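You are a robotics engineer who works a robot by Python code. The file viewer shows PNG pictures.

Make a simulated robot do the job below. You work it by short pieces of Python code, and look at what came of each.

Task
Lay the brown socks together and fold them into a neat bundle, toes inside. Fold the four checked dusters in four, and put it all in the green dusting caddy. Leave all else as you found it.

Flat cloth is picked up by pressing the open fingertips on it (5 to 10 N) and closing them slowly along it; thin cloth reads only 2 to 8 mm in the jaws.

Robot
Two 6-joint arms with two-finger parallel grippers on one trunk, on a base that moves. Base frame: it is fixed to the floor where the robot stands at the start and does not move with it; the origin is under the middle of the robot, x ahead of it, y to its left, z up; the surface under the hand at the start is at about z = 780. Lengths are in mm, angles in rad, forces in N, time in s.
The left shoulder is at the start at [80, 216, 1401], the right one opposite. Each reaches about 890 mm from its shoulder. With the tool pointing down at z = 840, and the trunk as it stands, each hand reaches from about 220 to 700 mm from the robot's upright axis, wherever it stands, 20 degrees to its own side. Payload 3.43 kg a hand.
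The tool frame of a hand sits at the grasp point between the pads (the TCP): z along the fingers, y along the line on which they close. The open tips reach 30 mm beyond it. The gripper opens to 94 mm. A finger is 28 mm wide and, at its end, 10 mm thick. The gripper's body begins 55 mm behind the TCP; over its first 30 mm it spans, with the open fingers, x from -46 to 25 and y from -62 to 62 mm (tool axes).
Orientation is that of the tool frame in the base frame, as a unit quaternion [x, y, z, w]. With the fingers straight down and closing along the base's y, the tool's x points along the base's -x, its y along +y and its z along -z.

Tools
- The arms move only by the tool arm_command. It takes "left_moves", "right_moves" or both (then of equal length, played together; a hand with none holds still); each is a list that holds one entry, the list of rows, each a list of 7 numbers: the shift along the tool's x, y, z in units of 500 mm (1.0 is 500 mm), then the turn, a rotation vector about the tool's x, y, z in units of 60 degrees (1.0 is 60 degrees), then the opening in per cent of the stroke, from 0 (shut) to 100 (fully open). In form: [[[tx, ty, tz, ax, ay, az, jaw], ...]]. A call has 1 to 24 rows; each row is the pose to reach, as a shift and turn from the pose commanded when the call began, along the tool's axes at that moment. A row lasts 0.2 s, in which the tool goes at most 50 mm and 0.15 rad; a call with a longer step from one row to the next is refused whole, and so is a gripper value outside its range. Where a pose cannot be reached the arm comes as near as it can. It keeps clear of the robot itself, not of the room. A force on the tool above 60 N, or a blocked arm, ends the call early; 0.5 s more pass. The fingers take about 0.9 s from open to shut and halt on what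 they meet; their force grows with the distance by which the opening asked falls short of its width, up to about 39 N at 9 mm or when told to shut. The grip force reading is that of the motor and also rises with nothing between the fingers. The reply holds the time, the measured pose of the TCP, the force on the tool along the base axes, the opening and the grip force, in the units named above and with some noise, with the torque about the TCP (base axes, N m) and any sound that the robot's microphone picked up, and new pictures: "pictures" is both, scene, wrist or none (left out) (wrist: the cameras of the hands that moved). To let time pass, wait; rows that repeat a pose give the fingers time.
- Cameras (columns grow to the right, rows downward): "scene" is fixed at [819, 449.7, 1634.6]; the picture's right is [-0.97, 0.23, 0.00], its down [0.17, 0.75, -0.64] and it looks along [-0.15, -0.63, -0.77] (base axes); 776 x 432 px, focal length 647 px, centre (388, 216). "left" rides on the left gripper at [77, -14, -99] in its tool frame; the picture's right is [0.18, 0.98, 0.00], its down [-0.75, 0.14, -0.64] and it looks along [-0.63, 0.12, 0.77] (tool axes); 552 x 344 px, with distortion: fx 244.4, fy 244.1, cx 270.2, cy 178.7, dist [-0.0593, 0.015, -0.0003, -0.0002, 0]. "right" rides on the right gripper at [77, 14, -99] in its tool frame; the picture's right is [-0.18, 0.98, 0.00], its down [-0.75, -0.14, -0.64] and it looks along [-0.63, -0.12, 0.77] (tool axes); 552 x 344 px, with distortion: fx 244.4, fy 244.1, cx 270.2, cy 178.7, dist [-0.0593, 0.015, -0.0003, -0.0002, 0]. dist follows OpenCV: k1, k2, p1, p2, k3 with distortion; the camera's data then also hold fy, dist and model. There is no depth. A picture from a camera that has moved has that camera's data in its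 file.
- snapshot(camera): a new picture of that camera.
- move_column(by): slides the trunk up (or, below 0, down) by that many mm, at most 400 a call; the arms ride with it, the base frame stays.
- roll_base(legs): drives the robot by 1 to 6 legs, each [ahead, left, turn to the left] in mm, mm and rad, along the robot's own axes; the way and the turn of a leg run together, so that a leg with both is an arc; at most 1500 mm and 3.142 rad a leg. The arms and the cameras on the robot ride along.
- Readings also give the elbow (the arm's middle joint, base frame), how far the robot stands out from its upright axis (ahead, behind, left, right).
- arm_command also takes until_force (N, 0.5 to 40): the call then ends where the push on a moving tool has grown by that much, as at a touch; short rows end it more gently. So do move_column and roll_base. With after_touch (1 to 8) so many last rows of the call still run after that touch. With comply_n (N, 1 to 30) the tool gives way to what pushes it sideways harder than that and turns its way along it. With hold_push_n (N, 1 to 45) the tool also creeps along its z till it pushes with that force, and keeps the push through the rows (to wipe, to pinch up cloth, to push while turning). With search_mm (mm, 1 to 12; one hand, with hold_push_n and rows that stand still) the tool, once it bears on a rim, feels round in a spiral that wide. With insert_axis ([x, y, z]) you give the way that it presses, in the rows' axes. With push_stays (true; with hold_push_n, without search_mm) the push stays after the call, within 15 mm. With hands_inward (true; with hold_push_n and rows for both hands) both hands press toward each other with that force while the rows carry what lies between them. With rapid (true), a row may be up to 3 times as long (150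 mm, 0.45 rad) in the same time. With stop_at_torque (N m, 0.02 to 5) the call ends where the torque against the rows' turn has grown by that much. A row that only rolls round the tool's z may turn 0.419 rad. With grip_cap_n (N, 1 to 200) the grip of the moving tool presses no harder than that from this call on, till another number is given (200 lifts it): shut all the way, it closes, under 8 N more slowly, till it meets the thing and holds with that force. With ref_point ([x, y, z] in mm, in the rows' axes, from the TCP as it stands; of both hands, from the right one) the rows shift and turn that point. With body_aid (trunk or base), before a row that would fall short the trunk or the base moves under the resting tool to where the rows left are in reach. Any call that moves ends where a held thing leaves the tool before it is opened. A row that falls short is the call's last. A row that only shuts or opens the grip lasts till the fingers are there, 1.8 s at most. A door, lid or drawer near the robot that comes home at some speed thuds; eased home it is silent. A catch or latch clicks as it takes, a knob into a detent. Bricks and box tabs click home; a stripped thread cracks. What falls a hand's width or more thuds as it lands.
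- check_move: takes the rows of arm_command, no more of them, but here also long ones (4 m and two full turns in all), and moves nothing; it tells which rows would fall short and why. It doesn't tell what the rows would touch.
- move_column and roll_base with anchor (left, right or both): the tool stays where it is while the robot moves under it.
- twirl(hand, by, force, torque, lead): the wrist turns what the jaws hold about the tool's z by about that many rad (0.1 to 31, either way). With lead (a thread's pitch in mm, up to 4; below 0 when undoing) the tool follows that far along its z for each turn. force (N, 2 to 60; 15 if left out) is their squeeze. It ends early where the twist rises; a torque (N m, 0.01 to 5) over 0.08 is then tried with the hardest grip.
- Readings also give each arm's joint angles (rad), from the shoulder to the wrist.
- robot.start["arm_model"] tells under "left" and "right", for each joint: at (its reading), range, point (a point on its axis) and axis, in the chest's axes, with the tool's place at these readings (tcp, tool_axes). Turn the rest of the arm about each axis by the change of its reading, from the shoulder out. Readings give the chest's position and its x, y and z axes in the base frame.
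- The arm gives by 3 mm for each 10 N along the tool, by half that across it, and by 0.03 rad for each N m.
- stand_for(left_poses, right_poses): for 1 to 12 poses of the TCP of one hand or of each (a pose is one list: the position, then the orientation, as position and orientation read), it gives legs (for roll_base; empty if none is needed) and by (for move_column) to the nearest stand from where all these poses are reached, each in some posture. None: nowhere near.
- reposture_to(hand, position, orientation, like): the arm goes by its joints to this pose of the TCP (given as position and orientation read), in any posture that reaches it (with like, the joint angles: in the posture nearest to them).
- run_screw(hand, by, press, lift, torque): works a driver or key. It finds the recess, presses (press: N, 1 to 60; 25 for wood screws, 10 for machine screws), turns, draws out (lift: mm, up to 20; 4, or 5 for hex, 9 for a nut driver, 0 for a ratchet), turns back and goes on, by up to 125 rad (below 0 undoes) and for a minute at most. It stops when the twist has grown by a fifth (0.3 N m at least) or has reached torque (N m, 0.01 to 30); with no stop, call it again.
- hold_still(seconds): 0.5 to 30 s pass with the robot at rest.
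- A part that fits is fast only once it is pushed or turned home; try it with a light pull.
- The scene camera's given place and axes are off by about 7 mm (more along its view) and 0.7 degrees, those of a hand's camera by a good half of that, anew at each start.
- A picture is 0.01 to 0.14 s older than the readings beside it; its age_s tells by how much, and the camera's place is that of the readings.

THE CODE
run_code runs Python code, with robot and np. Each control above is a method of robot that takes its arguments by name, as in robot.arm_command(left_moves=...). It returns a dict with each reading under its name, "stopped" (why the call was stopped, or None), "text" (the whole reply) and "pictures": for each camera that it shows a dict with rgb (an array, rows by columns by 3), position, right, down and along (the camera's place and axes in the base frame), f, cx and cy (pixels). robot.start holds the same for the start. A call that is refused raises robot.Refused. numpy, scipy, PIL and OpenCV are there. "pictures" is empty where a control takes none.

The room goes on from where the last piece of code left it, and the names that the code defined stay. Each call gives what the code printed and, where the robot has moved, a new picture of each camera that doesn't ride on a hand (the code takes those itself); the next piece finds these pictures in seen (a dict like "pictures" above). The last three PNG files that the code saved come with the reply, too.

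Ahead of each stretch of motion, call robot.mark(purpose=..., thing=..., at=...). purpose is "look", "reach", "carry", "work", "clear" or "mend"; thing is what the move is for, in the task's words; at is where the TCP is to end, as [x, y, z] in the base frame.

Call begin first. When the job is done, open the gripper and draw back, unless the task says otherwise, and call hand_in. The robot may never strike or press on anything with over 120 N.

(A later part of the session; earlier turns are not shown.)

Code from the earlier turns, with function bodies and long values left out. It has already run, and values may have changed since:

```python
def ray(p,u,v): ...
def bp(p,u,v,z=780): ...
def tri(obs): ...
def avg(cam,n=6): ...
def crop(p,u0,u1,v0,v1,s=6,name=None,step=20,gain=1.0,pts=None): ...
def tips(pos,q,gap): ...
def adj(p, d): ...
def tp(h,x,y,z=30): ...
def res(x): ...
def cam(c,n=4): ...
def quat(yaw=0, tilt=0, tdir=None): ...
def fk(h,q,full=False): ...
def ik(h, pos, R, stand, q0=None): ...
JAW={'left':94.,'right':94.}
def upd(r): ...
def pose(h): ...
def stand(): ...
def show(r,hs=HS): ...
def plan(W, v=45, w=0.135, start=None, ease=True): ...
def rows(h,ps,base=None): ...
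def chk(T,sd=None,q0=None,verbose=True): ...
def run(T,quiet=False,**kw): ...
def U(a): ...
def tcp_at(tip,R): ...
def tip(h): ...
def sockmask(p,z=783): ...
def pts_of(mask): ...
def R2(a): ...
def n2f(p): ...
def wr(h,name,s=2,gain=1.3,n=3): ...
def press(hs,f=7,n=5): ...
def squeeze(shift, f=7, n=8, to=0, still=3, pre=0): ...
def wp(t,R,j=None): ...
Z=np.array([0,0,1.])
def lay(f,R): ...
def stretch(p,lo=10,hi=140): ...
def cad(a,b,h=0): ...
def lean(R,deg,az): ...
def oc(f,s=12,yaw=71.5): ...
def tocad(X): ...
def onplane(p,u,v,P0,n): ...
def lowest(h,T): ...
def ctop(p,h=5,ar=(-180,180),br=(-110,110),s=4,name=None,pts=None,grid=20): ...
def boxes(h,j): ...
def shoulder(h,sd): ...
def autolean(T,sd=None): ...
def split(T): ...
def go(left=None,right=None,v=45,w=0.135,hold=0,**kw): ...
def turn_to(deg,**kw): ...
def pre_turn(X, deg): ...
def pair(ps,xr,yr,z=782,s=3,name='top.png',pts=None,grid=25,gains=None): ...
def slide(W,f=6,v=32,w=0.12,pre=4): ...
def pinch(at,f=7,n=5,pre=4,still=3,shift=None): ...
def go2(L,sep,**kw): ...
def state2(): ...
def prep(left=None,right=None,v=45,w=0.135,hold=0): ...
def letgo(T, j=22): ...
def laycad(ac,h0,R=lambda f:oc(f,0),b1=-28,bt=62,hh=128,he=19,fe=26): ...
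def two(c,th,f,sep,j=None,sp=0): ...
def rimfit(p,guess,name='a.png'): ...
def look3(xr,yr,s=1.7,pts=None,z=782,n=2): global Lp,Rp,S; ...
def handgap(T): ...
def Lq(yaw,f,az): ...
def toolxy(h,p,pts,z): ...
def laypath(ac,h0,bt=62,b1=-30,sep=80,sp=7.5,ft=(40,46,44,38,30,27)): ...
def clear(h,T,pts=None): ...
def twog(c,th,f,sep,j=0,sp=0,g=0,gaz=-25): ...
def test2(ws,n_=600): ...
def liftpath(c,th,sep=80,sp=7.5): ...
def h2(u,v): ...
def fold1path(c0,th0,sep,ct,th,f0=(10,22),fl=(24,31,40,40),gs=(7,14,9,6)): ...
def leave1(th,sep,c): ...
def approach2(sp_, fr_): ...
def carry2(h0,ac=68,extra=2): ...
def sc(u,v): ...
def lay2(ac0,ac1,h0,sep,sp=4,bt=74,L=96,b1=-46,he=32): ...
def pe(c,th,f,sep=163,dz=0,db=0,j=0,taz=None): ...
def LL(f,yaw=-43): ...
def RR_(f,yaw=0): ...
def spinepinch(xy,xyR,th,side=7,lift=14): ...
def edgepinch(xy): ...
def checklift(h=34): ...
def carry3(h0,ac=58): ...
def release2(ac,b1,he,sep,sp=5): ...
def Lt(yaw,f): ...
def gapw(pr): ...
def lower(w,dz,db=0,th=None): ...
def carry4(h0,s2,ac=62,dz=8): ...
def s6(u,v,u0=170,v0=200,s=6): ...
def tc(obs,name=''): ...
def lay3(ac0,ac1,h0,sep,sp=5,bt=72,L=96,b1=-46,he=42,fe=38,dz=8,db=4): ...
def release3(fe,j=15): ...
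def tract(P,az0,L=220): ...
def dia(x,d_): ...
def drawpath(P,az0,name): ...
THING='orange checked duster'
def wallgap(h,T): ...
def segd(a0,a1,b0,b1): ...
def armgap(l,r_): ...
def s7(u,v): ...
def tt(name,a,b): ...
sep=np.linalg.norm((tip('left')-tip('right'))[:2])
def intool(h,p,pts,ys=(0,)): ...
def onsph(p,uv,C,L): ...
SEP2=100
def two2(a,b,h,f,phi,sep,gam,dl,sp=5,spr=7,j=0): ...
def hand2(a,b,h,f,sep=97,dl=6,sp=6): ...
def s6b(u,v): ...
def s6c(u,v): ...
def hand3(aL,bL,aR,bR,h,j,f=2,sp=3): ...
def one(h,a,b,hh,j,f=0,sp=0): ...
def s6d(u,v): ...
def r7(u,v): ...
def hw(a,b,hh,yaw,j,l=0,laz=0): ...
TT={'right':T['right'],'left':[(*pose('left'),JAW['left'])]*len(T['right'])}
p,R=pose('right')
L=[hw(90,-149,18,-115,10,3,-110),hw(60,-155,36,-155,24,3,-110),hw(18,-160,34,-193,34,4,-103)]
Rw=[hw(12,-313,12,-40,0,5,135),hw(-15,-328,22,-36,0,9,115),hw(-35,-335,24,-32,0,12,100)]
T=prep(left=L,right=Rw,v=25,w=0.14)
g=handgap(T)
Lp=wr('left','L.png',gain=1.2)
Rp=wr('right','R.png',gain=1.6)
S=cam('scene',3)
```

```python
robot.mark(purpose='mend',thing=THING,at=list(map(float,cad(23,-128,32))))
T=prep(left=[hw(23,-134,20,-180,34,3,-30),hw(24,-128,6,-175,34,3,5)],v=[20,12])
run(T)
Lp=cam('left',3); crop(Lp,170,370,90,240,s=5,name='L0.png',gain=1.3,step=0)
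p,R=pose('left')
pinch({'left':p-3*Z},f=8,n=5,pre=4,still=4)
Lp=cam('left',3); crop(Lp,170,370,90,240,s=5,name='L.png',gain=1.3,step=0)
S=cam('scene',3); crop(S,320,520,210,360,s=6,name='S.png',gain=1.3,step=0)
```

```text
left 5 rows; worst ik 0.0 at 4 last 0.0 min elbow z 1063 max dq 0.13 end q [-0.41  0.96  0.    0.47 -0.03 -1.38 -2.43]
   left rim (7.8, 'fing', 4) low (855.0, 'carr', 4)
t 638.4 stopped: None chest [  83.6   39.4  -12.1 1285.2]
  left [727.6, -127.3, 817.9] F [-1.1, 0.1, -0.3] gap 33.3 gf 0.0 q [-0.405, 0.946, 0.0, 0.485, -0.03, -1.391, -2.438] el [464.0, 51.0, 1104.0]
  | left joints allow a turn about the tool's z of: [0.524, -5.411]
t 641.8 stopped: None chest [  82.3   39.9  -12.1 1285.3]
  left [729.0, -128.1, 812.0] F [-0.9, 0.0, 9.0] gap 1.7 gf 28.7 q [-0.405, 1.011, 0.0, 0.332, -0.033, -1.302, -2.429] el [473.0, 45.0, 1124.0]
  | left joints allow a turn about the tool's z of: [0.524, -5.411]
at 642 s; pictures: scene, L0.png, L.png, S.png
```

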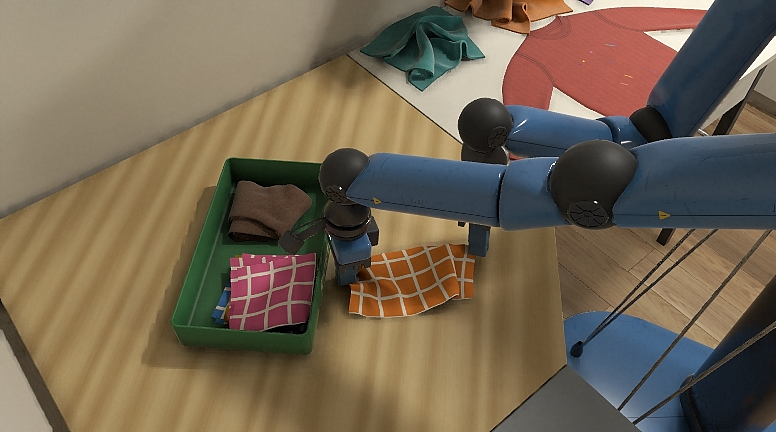

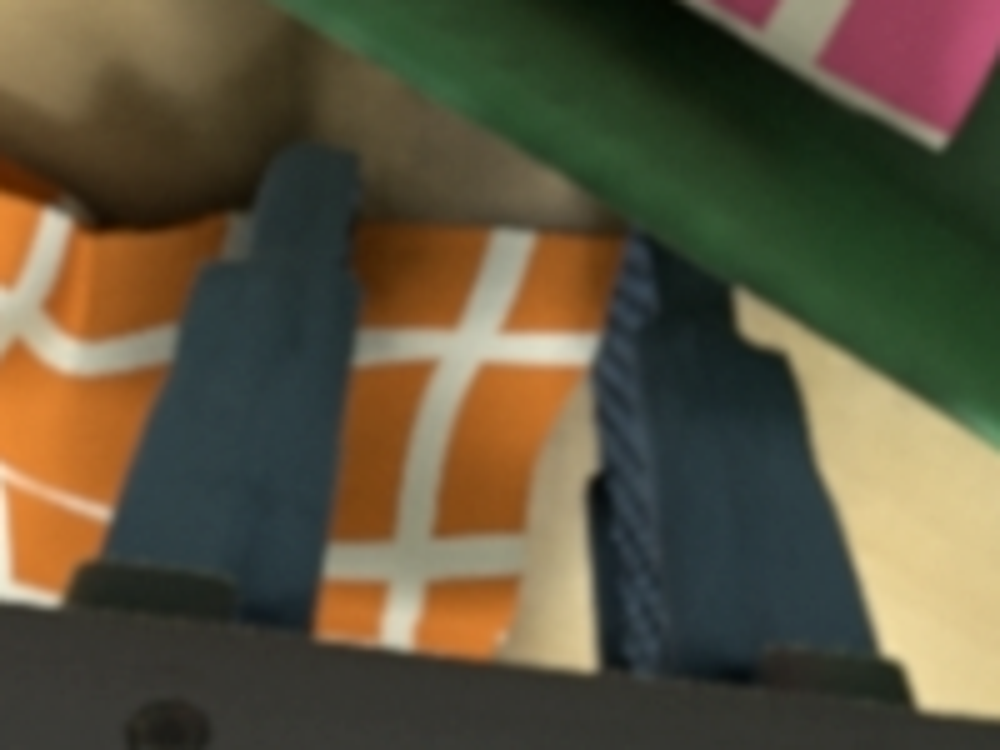

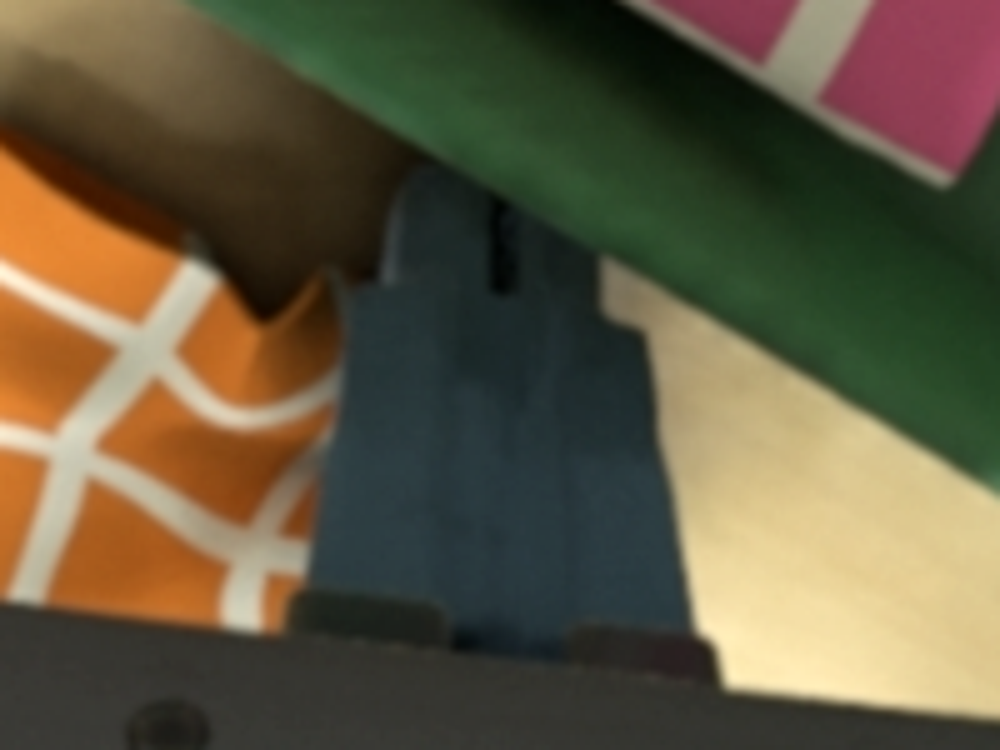

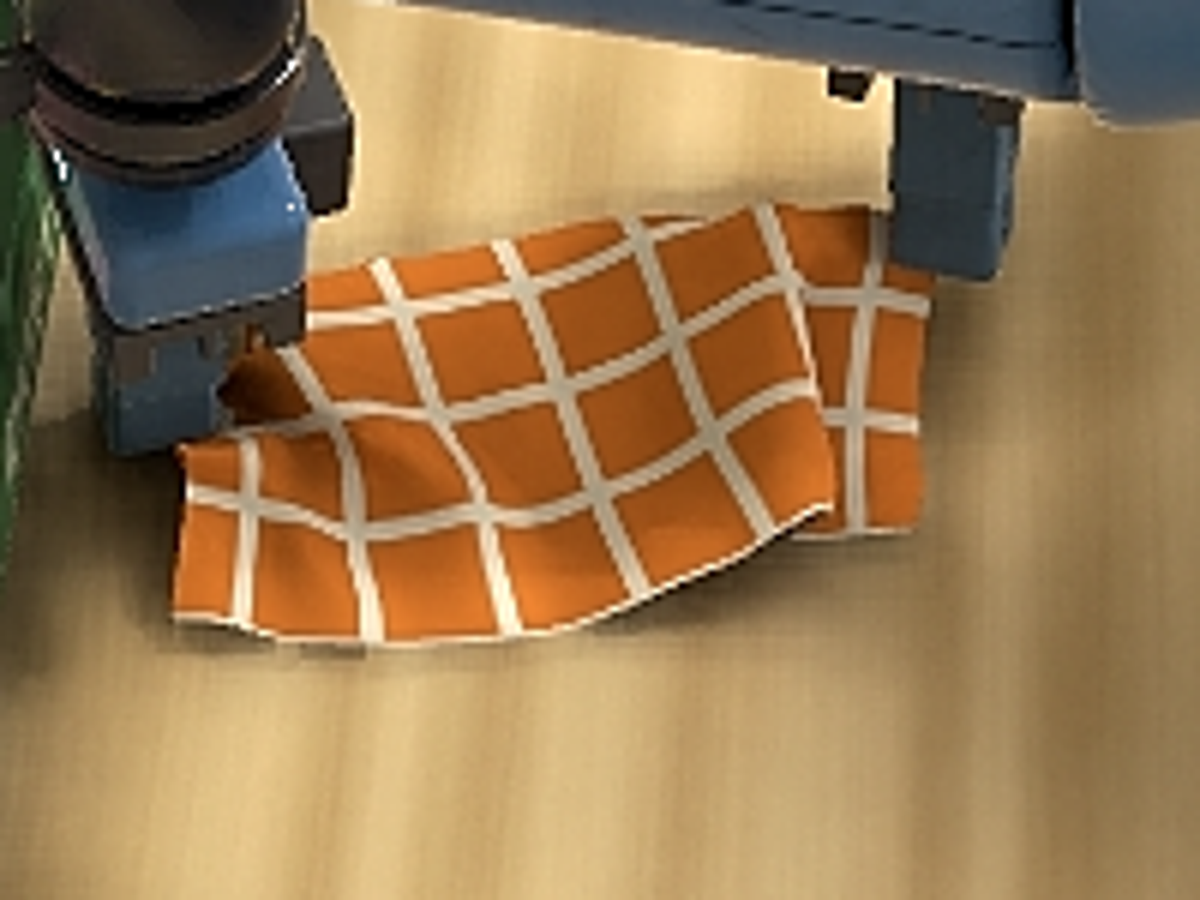

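```python
robot.mark(purpose='mend',thing=THING,at=list(map(float,cad(150,-150,265))))
ws=[(hw(34,-134,55,-175,0,3,-30),hw(-22,-345,65,-18,0,12,90)),
    twog(cad(32,-232,145),-78,6,228,0,8,0),twog(cad(34,-185,218),-48,14,234,0,5,0),twog(cad(32,-150,235),-20,22,238,0,3,0)]
T=prep(left=[w[0] for w in ws],right=[w[1] for w in ws],v=[22,32,34,30],w=0.12)
g=handgap(T); print(g,[armgap(T['left'][i],T['right'][i])[0] for i in range(0,len(T['left']),3)]); assert g[0]>3
run(T)
Lp=wr('left','L.png',gain=1.2); Rp=wr('right','R.png',gain=1.6)
S=cam('scene',3); crop(S,250,520,100,380,s=4,name='S.png',gain=1.3,step=0)
```

```text
left extra tilt [0. 0. 0. 0. 0. 0. 0. 0. 0. 0. 2. 4. 4. 2. 2. 2. 2. 2.]
right extra tilt [ 4.  7. 10. 12. 14. 14. 16. 16. 18. 20. 20. 22. 20. 18. 16. 14. 11.  8.]
left 18 rows; worst ik 0.1 at 13 last 0.0 min elbow z 1025 max dq 0.2 end q [-0.18  0.67  0.    1.72  0.04 -1.97 -1.52]
right 18 rows; worst ik 1.0 at 10 last 0.0 min elbow z 927 max dq 0.17 end q [-0.17  0.53  0.    1.96 -0.07 -1.95 -1.31]
   left rim (15.0, 'fing', 0) low (861.6, 'carr', 0)
   right rim (178.9, 'fing', 17) low (872.5, 'carr', 0)
(113.6, 'wrist', 0) [166, 182, 202, 227, 246, 243]
t 645.9 stopped: None chest [  83.9   39.4  -12.1 1285.2]
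  left [740.4, 5.7, 1039.6] F [-0.6, -2.0, -0.5] gap 1.7 gf 28.8 q [-0.18, 0.66, 0.0, 1.724, 0.04, -1.965, -1.518] el [439.0, 137.9, 1022.0]
  right [656.7, -221.3, 1042.3] F [0.2, -0.1, 0.4] gap 2.4 gf 10.6 q [-0.176, 0.525, 0.0, 1.958, -0.075, -1.953, -1.316] el [330.0, -196.0, 990.0]
  | left joints allow a turn about the tool's z of: [1.396, -4.538] | right joints allow a turn about the tool's z of: [4.189, -1.571]
at 647 s; pictures: scene, L.png, R.png, S.png
```

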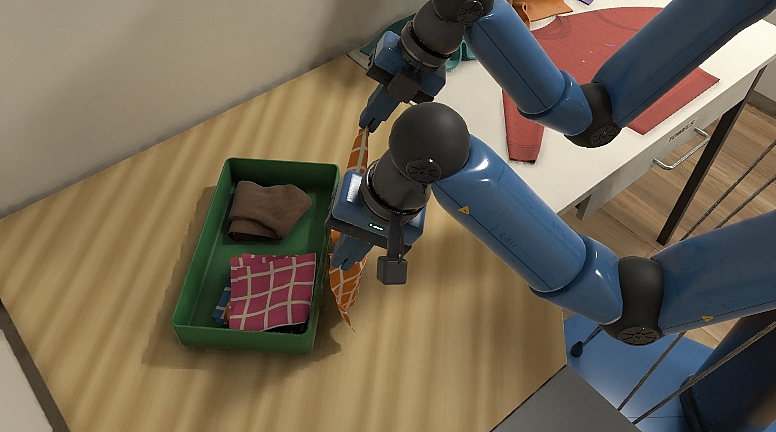

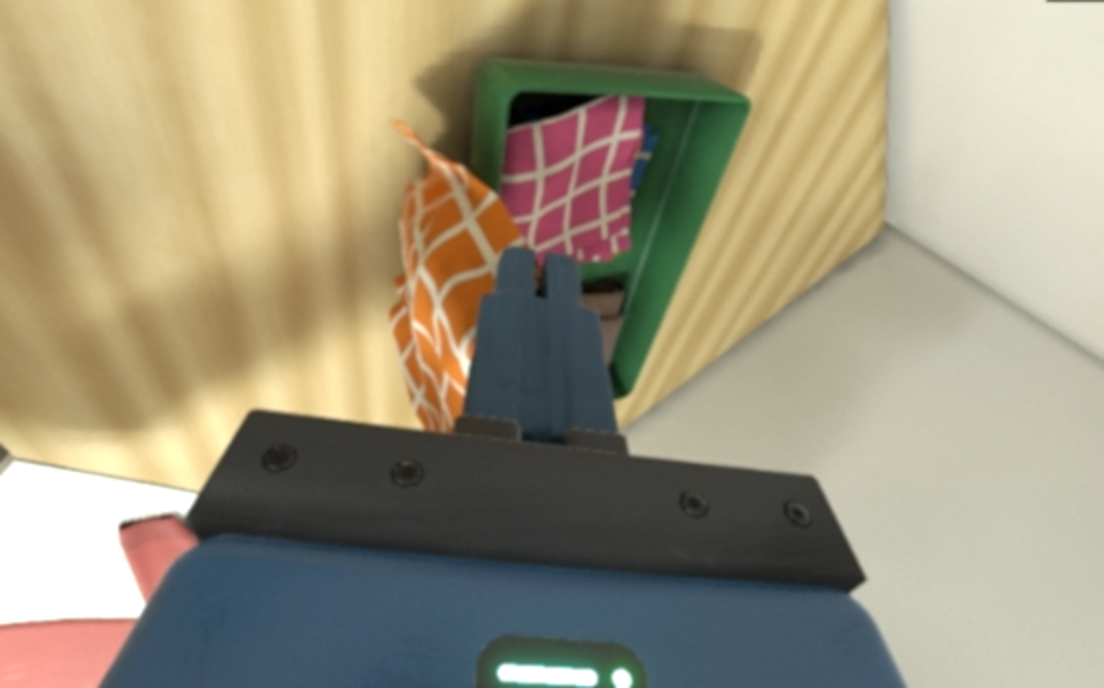

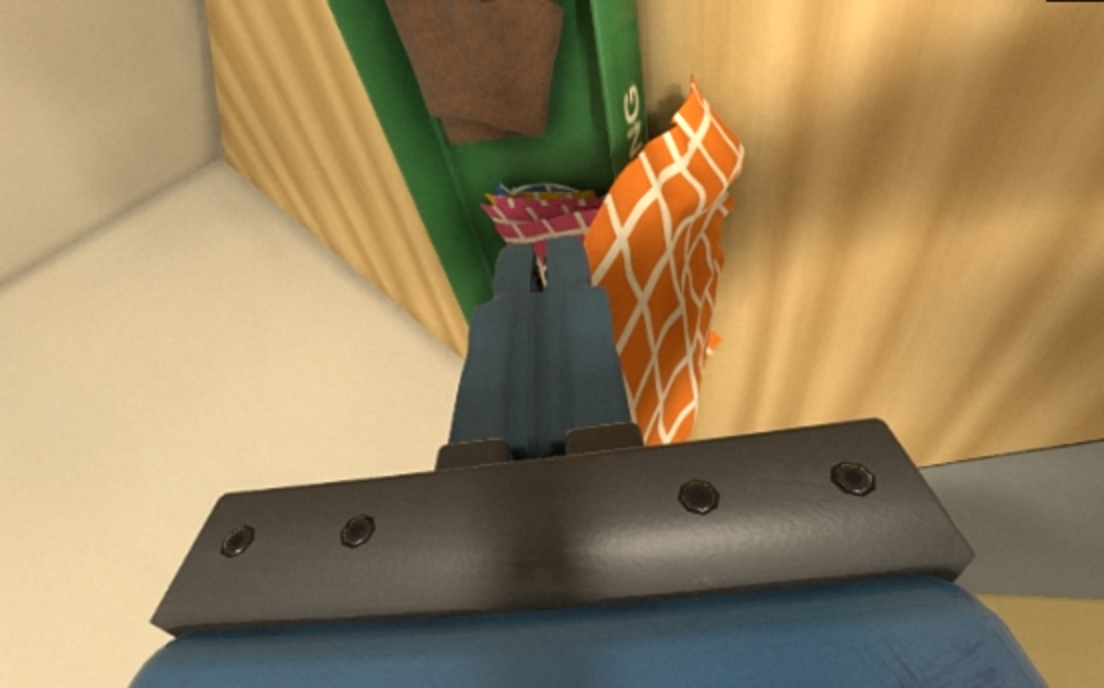

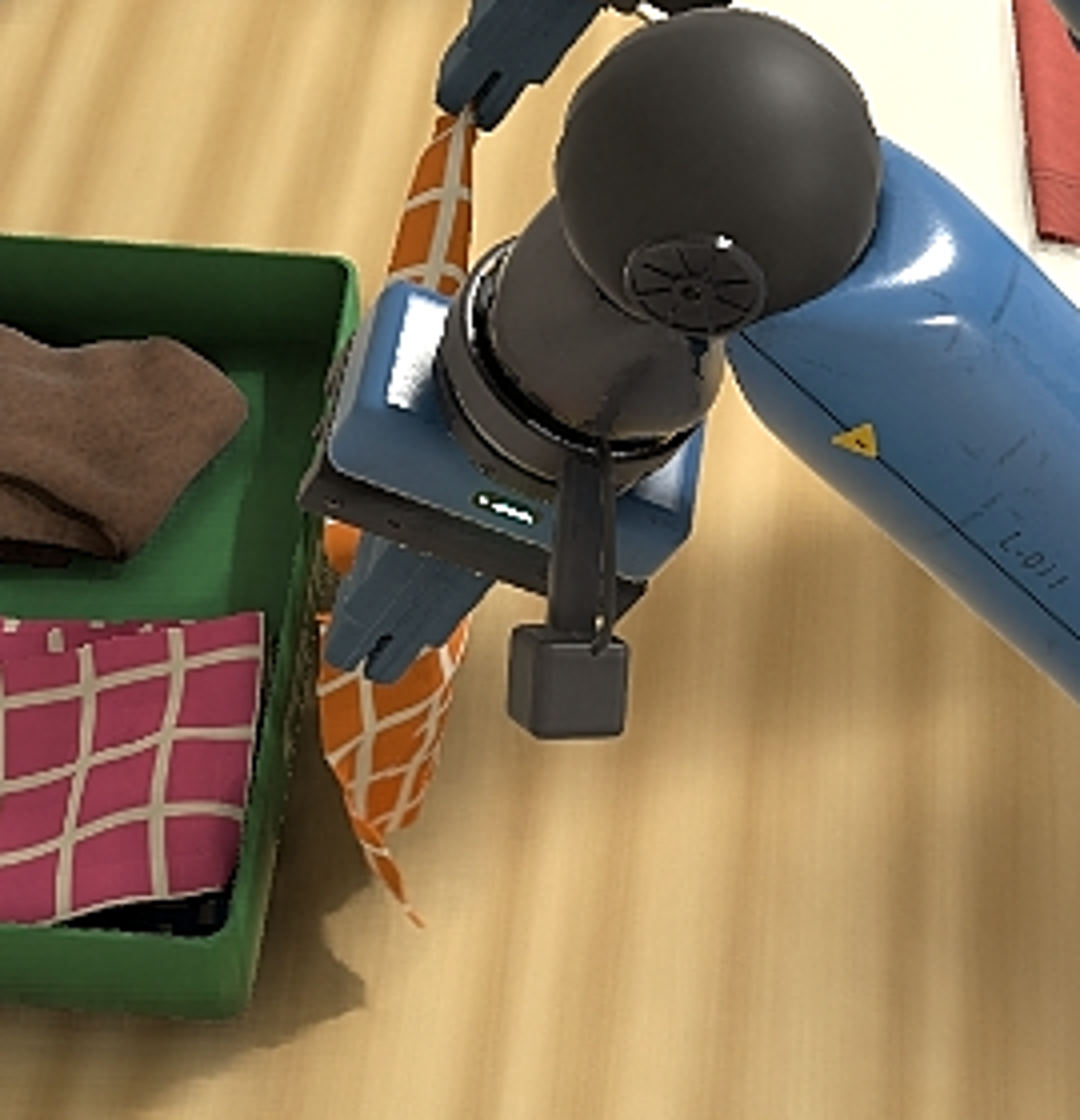

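```python
X,e=tri([(Lp,*h2(393,120)),(S,*s6(421,925,250,100,4)),(Rp,*h2(721,340))]); print(tocad(X).round(0),np.round(e,1))
X,e=tri([(Lp,*h2(394,282)),(Rp,*h2(693,76))]); print(tocad(X).round(0),np.round(e,1))
X,e=tri([(Lp,*h2(391,317)),(Rp,*h2(744,152))]); print(tocad(X).round(0),np.round(e,1))
Lp=cam('left',4); crop(Lp,170,290,40,230,s=5,name='L.png',gain=1.3,step=0)
Rp=cam('right',4); crop(Rp,280,390,25,230,s=5,name='R.png',gain=1.5,step=0)
for uv in [(553,215),(566,365),(490,432),(347,55)]: print(bp(S,*uv,780).round(0),tocad(bp(S,*uv,780)).round(0))
```

```text
[ 131. -154.   26.] [0.9 2.6 1.8]
[ -52. -128.  -49.] [18.3 18.3]
[ -29. -161.   22.] [0.1 0.1]
[ 352. -179.  780.] [-145. -470.   -2.]
[446.  91. 780.] [ 141. -466.   -2.]
[587. 160. 780.] [ 251. -355.   -2.]
[ 612. -702.  780.] [-559.  -57.   -2.]
at 651 s; pictures: L.png, R.png
```

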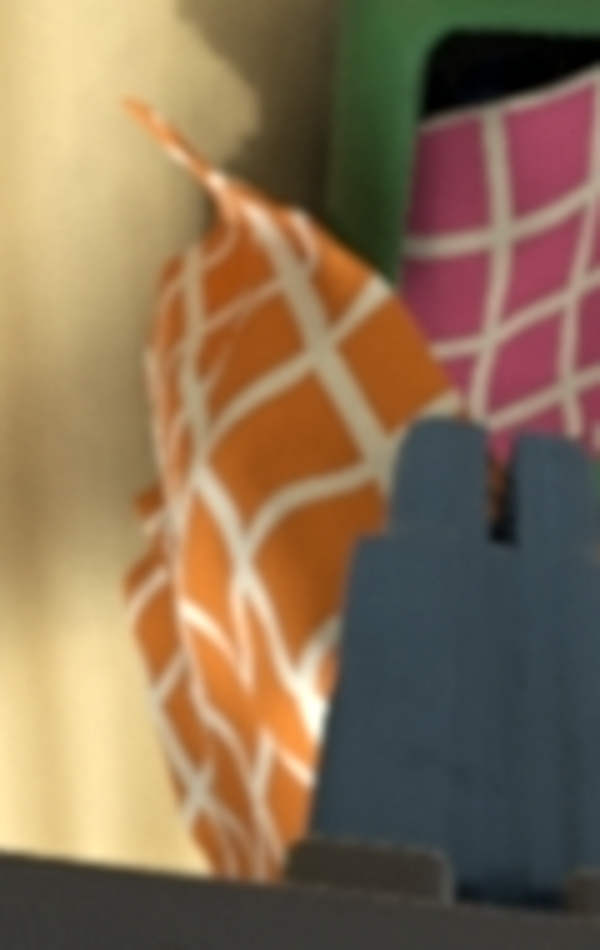

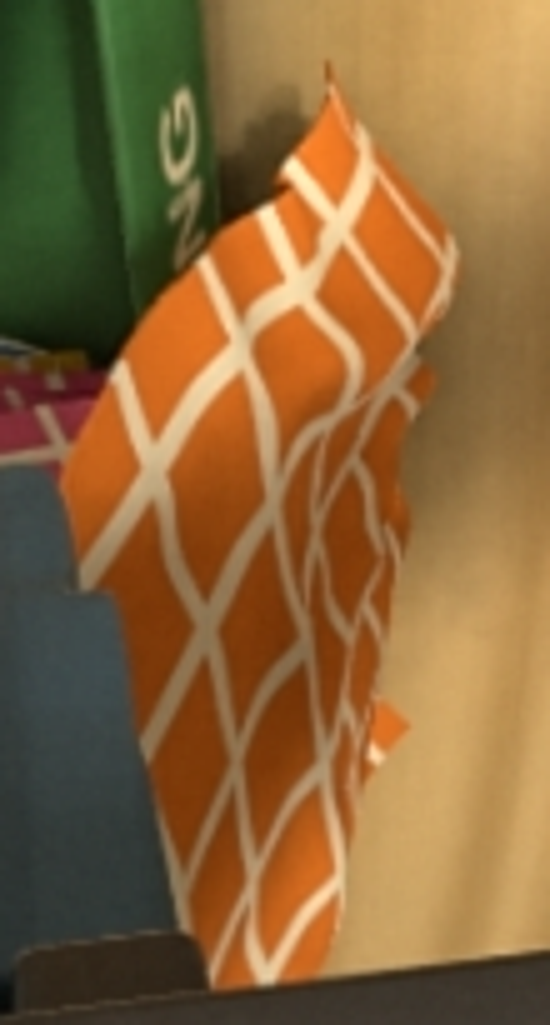

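```python
ws=[twog(cad(30,b,h),-18.5,f,s_,0,sp_,0) for b,h,f,s_,sp_ in [(-160,212,23,239,2),(-205,180,26,240,1),(-275,118,30,241,0),(-335,58,34,242,0),(-370,24,36,242,0),(-382,12,36,242,0)]]
T=prep(left=[w[0] for w in ws],right=[w[1] for w in ws],v=[22,28,32,30,24,14],w=0.12)
robot.mark(purpose='mend',thing=THING,at=list(map(float,ws[-1][0][0])))
run(T)
Lp=wr('left','L.png',gain=1.2); Rp=wr('right','R.png',gain=1.6)
S=cam('scene',3); crop(S,320,580,170,400,s=4,name='S.png',gain=1.3,step=0)
```

```text
right extra tilt [0. 2. 0. 0. 0. 0. 0. 0. 0. 0. 0. 0. 0. 0.]
left 14 rows; worst ik 0.0 at 4 last 0.0 min elbow z 921 max dq 0.1 end q [-0.34 -0.36  0.    2.2  -0.14 -1.23 -1.34]
right 14 rows; worst ik 0.8 at 2 last 0.0 min elbow z 921 max dq 0.1 end q [-0.57 -0.37  0.    2.22 -0.39 -1.35 -0.9 ]
   left rim (157.0, 'fing', 2) low (826.3, 'body', 13)
   right rim (156.3, 'fing', 2) low (826.3, 'body', 13)
t 657.8 stopped: None chest [  83.5   39.3  -12.1 1285.2]
  left [512.0, 78.5, 817.1] F [-1.2, -2.2, -1.7] gap 1.7 gf 28.6 q [-0.344, -0.358, 0.0, 2.201, -0.15, -1.229, -1.333] el [128.0, 282.0, 933.0]
  right [435.7, -150.0, 818.2] F [-0.7, 3.3, -0.4] gap 2.4 gf 10.1 q [-0.564, -0.37, 0.0, 2.217, -0.384, -1.351, -0.904] el [26.0, -222.0, 934.0]
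  | left joints allow a turn about the tool's z of: [1.571, -4.363] | right joints allow a turn about the tool's z of: [3.84, -2.094]
at 658 s; pictures: scene, L.png, R.png, S.png
```

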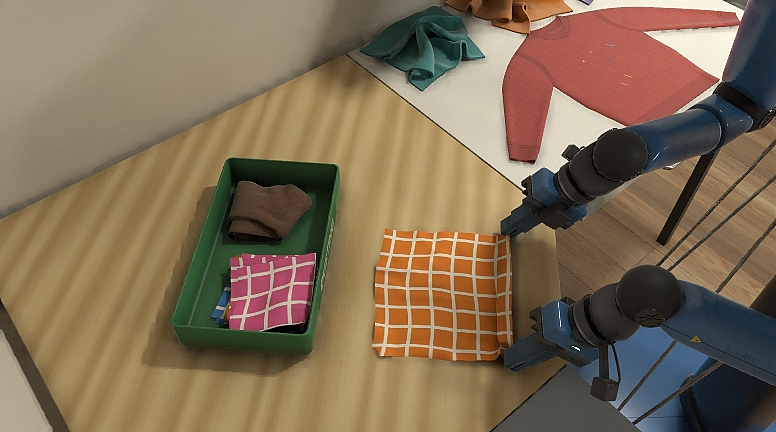

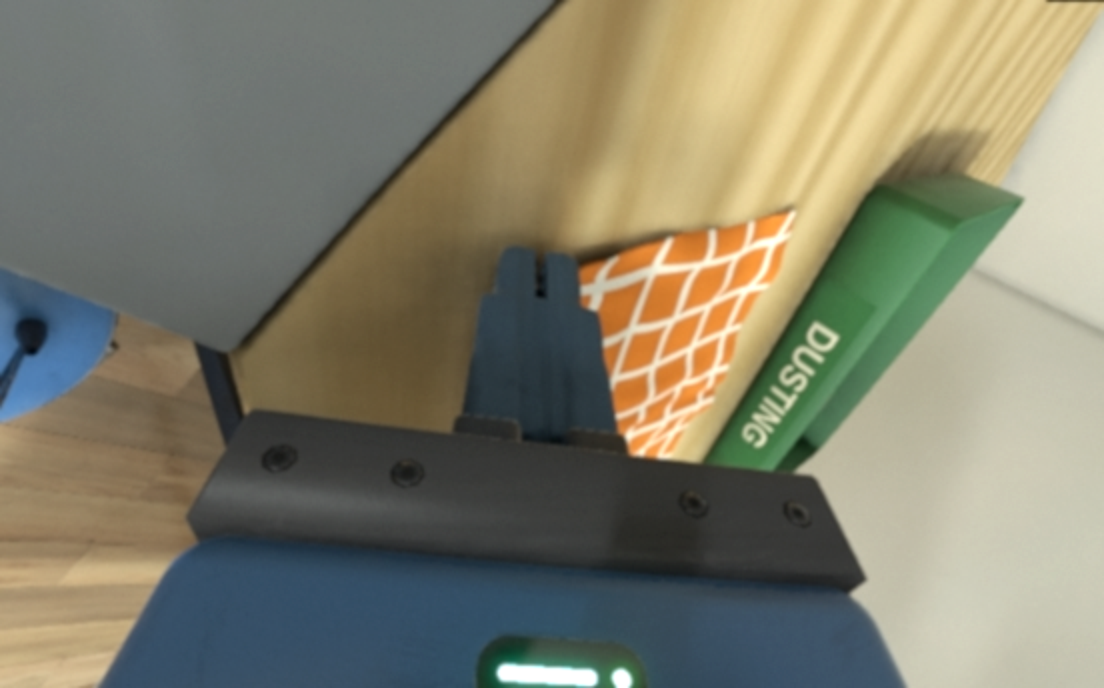

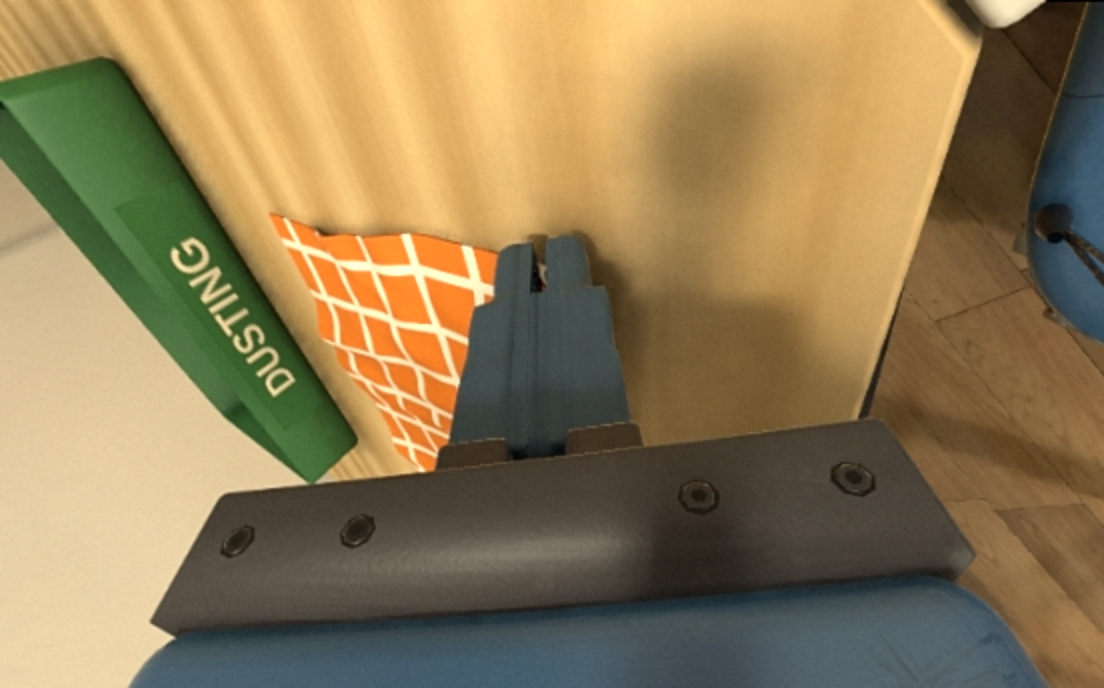

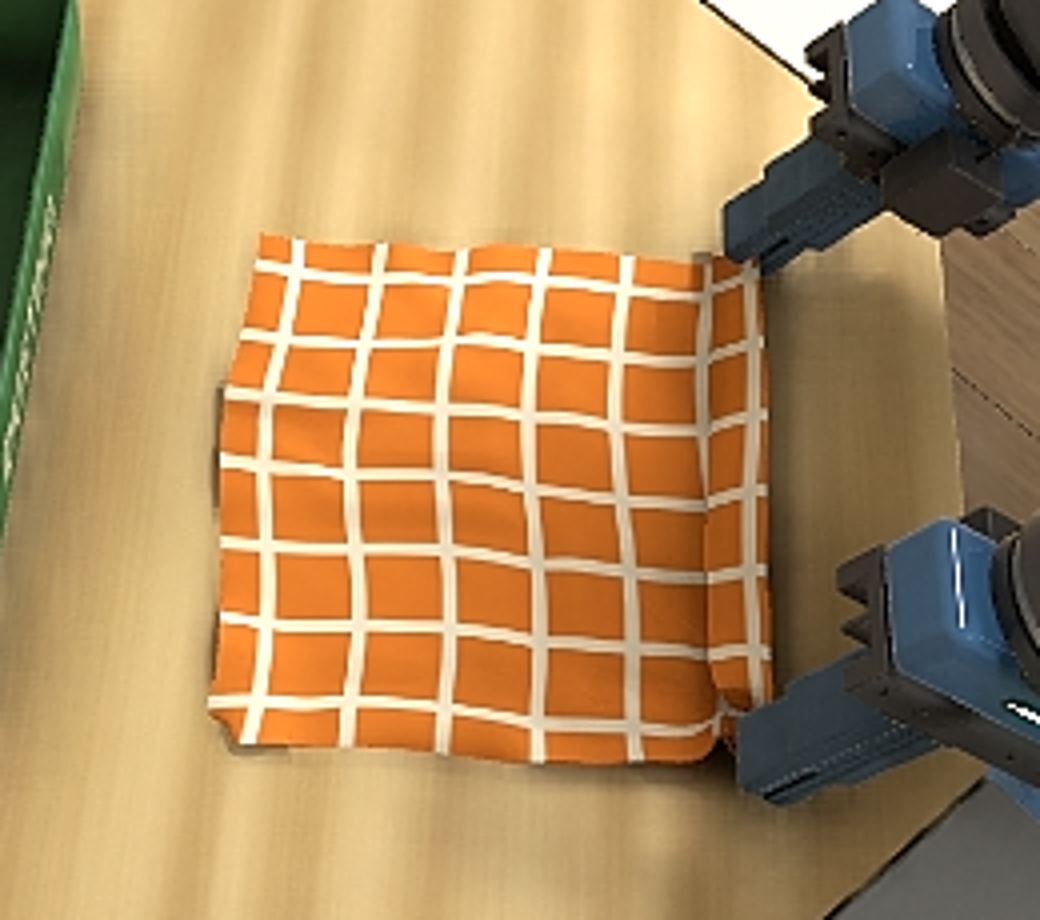

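```python
S=cam('scene',8); crop(S,360,410,325,370,s=16,name='S.png',gain=1.3,step=0)
Lp=cam('left',8); crop(Lp,350,420,90,150,s=12,name='L.png',gain=1.1,step=0)
Rp=cam('right',6); crop(Rp,125,235,95,245,s=6,name='R.png',gain=1.3,step=0)
```

```text
at 658 s; pictures: S.png, L.png, R.png
```

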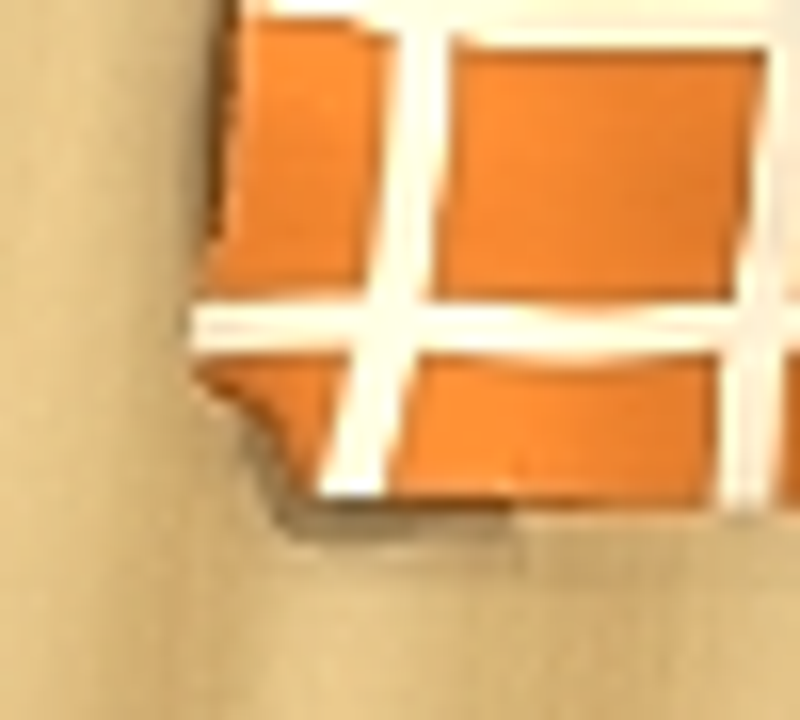

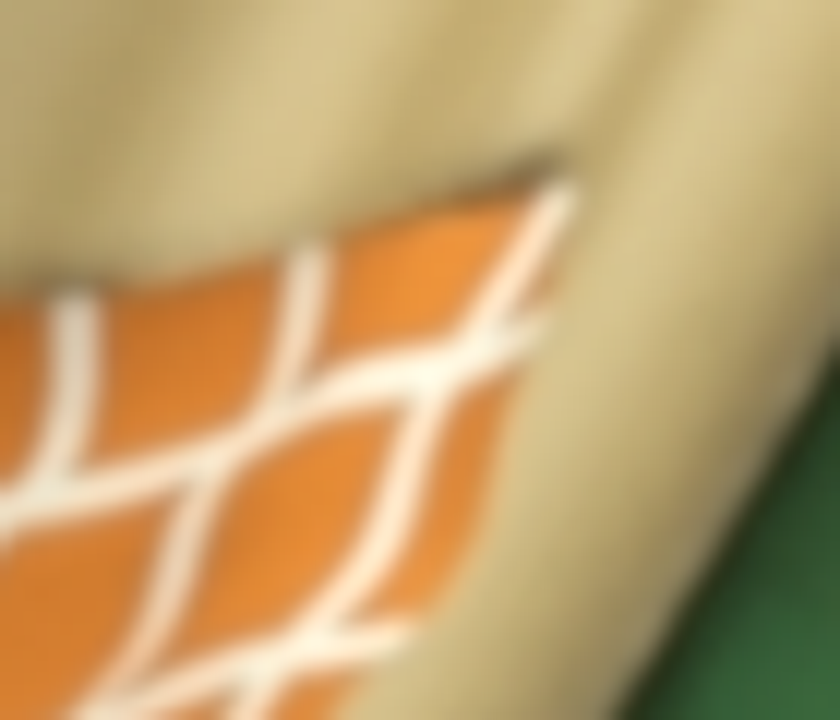

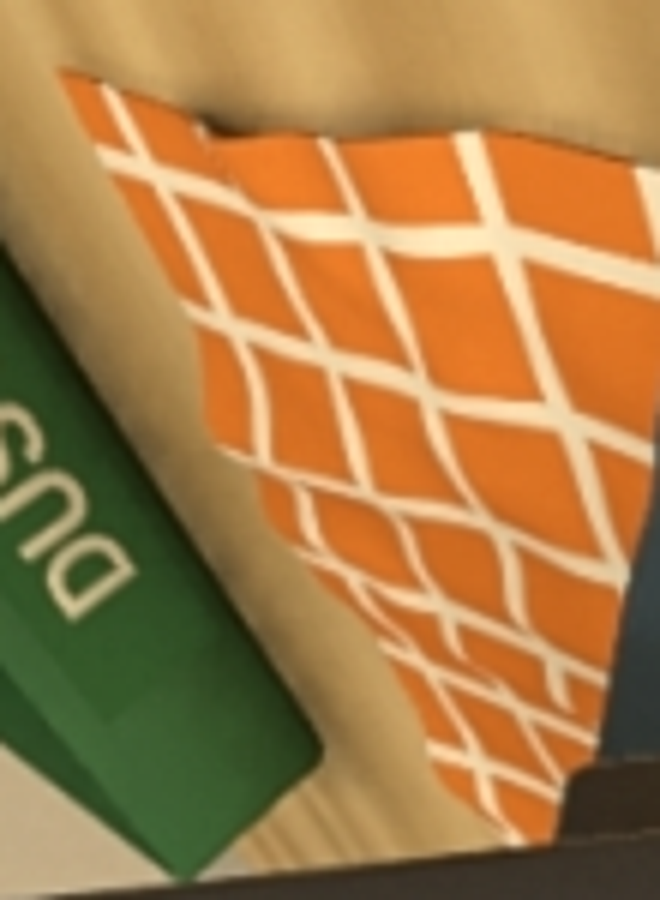

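```python
P={}
for n,(u,v) in dict(l4R=(545,248),l4Rx=(540,285),l4M=(531,490),l4Lx=(538,724),l4L=(538,763),l3R=(462,250),l3L=(442,753),l5R=(627,256),l5L=(637,762),farR=(261,233),farM=(220,462),farL=(208,705)).items():
    P[n]=bp(S,*s6(u,v,320,170,4),783); print(n,P[n].round(0),tocad(P[n]).round(0))
for n,(u,v) in dict(l4L=(670,237),l3L=(714,229),l2L=(750,222)).items(): print('L',n,tocad(bp(Lp,*h2(u,v),783)).round(0))
for n,(u,v) in dict(l4R=(406,233),l3R=(358,235),l5R=(466,245),farR=(270,213)).items(): print('R',n,tocad(bp(Rp,*h2(u,v),783)).round(0))
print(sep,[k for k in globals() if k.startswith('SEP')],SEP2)
```

```text
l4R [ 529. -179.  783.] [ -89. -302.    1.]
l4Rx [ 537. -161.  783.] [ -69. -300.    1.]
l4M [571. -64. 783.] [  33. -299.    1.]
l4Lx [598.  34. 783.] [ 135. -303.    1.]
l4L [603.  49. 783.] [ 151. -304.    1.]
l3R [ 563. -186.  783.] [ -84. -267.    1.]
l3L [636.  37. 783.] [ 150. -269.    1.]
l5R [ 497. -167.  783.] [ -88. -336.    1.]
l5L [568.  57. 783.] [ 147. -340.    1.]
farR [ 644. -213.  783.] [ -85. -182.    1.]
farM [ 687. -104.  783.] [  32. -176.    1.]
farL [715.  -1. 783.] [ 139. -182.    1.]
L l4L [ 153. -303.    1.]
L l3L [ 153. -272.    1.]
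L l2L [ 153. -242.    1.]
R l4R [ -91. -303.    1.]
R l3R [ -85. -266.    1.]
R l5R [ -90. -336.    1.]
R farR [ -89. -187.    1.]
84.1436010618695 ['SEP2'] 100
at 658 s; pictures: none, as the robot has not moved
```

```python
ws=[twog(cad(30,b,h),-18.5,f,s_,j,0,0) for b,h,f,s_,j in [(-392,19,35,243,22),(-408,46,25,246,30),(-360,62,10,210,46),(-312,40,2,189,50),(-302,18,0,186,50)]]
T=prep(left=[w[0] for w in ws],right=[w[1] for w in ws],v=[12,26,36,30,18],w=0.135)
T=letgo(T,14)
robot.mark(purpose='mend',thing=THING,at=list(map(float,ws[-1][0][0])))
run(T)
Lp=wr('left','L.png',gain=1.2); Rp=wr('right','R.png',gain=1.6)
S=cam('scene',3); crop(S,320,580,170,400,s=4,name='S.png',gain=1.3,step=0)
```

```text
left extra tilt [0. 0. 0. 0. 2. 2. 2. 0. 0.]
right extra tilt [0. 0. 0. 0. 2. 4. 4. 2. 0.]
left 9 rows; worst ik 0.3 at 5 last 0.0 min elbow z 921 max dq 0.25 end q [-0.29  0.28  0.    1.68  0.   -1.96 -1.4 ]
right 9 rows; worst ik 0.2 at 4 last 0.1 min elbow z 921 max dq 0.21 end q [-0.29  0.22  0.    1.76  0.   -1.99 -1.17]
   left rim (150.7, 'body', 8) low (829.3, 'body', 0)
   right rim (150.7, 'body', 8) low (830.1, 'body', 0)
t 660.8 stopped: None chest [  83.1   39.6  -12.1 1285.2]
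  left [595.8, 22.6, 830.7] F [0.9, -0.1, -0.8] gap 49.6 gf 0.0 q [-0.286, 0.279, 0.0, 1.688, -0.002, -1.967, -1.401] el [326.0, 169.0, 947.0]
  right [536.7, -154.2, 830.0] F [-0.3, -0.4, 0.3] gap 49.6 gf 0.1 q [-0.293, 0.223, 0.0, 1.766, -0.003, -1.988, -1.162] el [232.0, -179.0, 940.0]
  | left joints allow a turn about the tool's z of: [1.571, -4.363] | right joints allow a turn about the tool's z of: [4.014, -1.745]
at 661 s; pictures: scene, L.png, R.png, S.png
```

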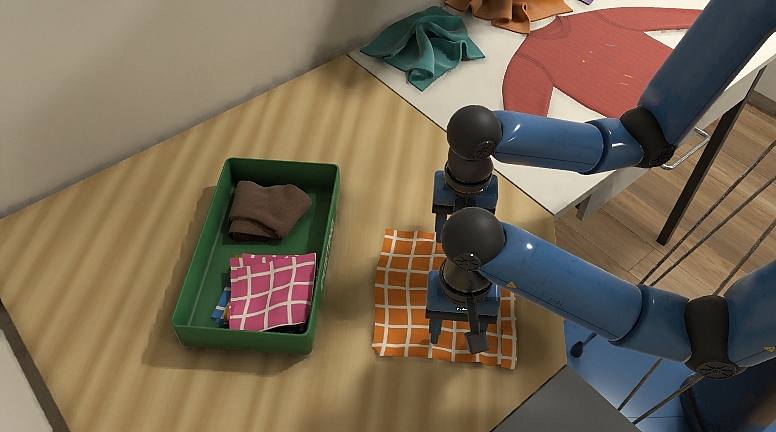

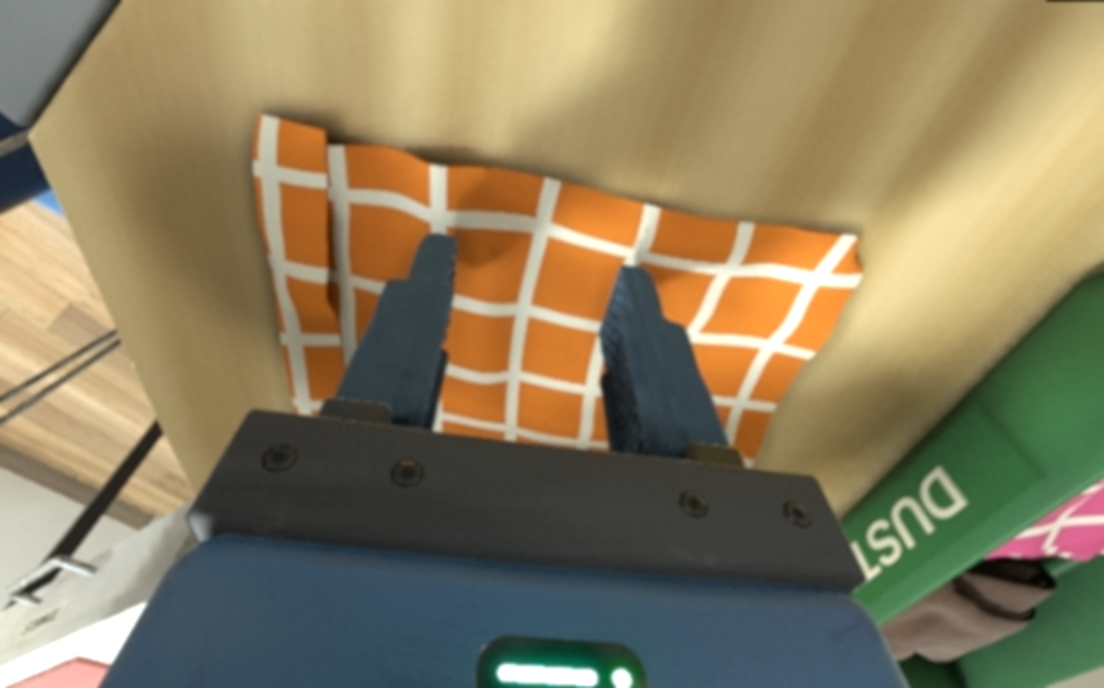

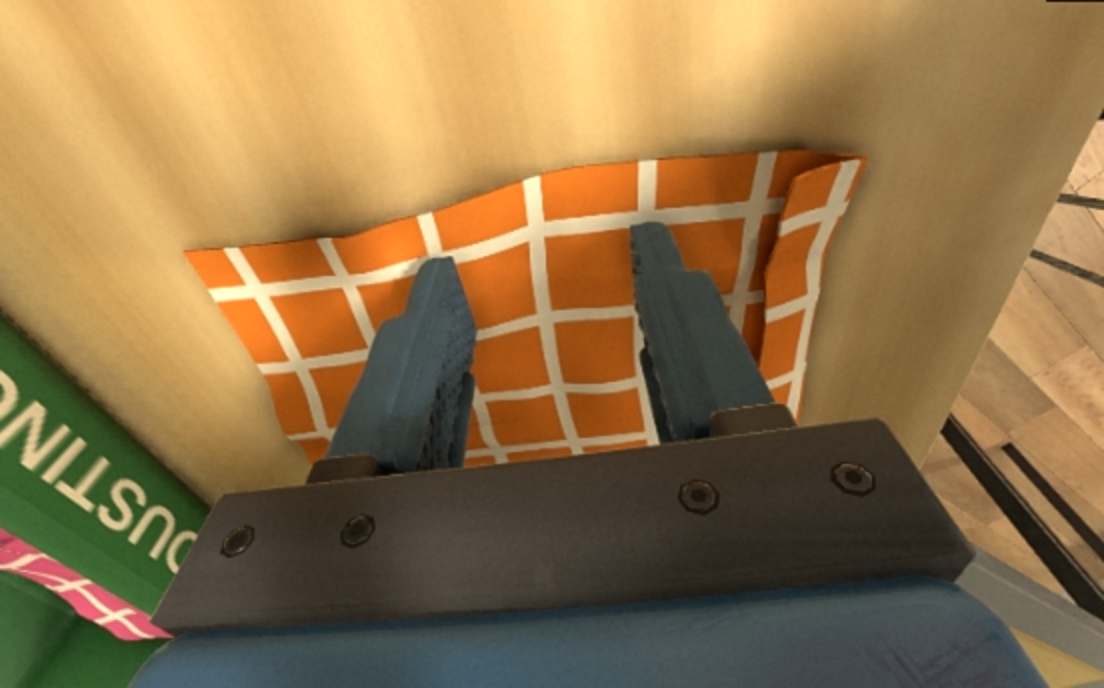

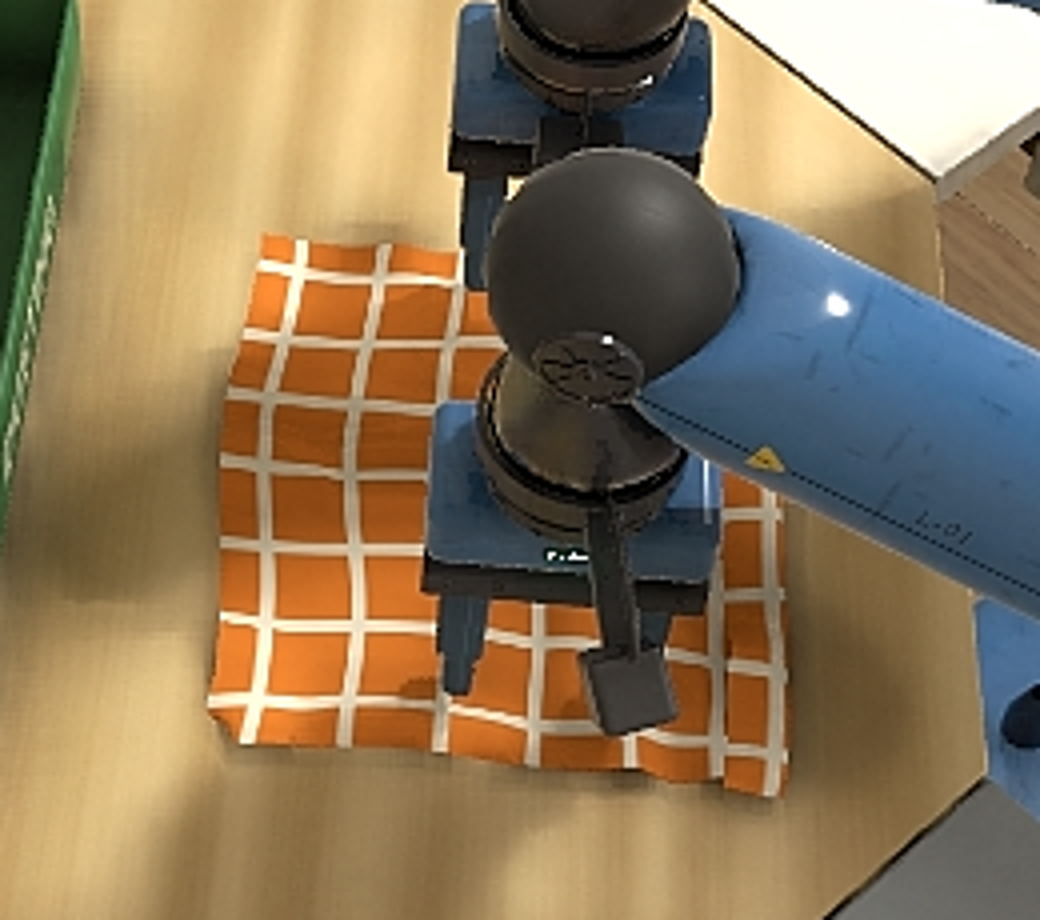

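```python
for n,(u,v) in dict(l4e=(553,180),l41=(542,224),l42=(523,310),l43=(514,376),l31=(640,252),l32=(603,328),l51=(440,213),l52=(440,298)).items(): print('L',n,[tocad(bp(Lp,*h2(u,v),z)).round(1) for z in (783,788)])
for n,(u,v) in dict(l4e=(531,178),l41=(537,231),l42=(545,318),l43=(558,391),l31=(437,260),l33=(480,400),l51=(647,214),l52=(641,310)).items(): print('R',n,[tocad(bp(Rp,*h2(u,v),z)).round(1) for z in (783,788)])
print(tocad(tip('left')),tocad(tip('right')))
```

```text
L l4e [array([ 153.2, -300.4,    1. ]), array([ 155. , -300.9,    6. ])]
L l41 [array([ 138.1, -301.2,    1. ]), array([ 140.4, -301.6,    6. ])]
L l42 [array([ 103.1, -302. ,    1. ]), array([ 106.5, -302.4,    6. ])]
L l43 [array([  69.4, -300.5,    1. ]), array([  74. , -300.9,    6. ])]
L l31 [array([ 134.2, -266.2,    1. ]), array([ 136.5, -267.8,    6. ])]
L l32 [array([ 100.3, -270.3,    1. ]), array([ 103.8, -271.8,    6. ])]
L l51 [array([ 136.1, -334.6,    1. ]), array([ 138.4, -333.9,    6. ])]
L l52 [array([ 102.9, -332.9,    1. ]), array([ 106.3, -332.2,    6. ])]
R l4e [array([ -88.2, -301.6,    1. ]), array([ -89.9, -302. ,    6. ])]
R l41 [array([ -71.4, -300. ,    1. ]), array([ -73.7, -300.5,    6. ])]
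R l42 [array([ -38. , -296.4,    1. ]), array([ -41.5, -297. ,    6. ])]
R l43 [array([  -1.6, -294.9,    1. ]), array([  -6.3, -295.6,    6. ])]
R l31 [array([ -67.6, -265.8,    1. ]), array([ -70.1, -267.5,    6. ])]
R l33 [array([  -2.6, -262.5,    1. ]), array([  -7.3, -264.3,    6. ])]
R l51 [array([ -70.7, -334.4,    1. ]), array([ -73. , -333.7,    6. ])]
R l52 [array([ -35.1, -330.3,    1. ]), array([ -38.7, -329.8,    6. ])]
[ 123.76 -302.33   18.7 ] [ -62.74 -302.27   18.  ]
at 661 s; pictures: none, as the robot has not moved
```

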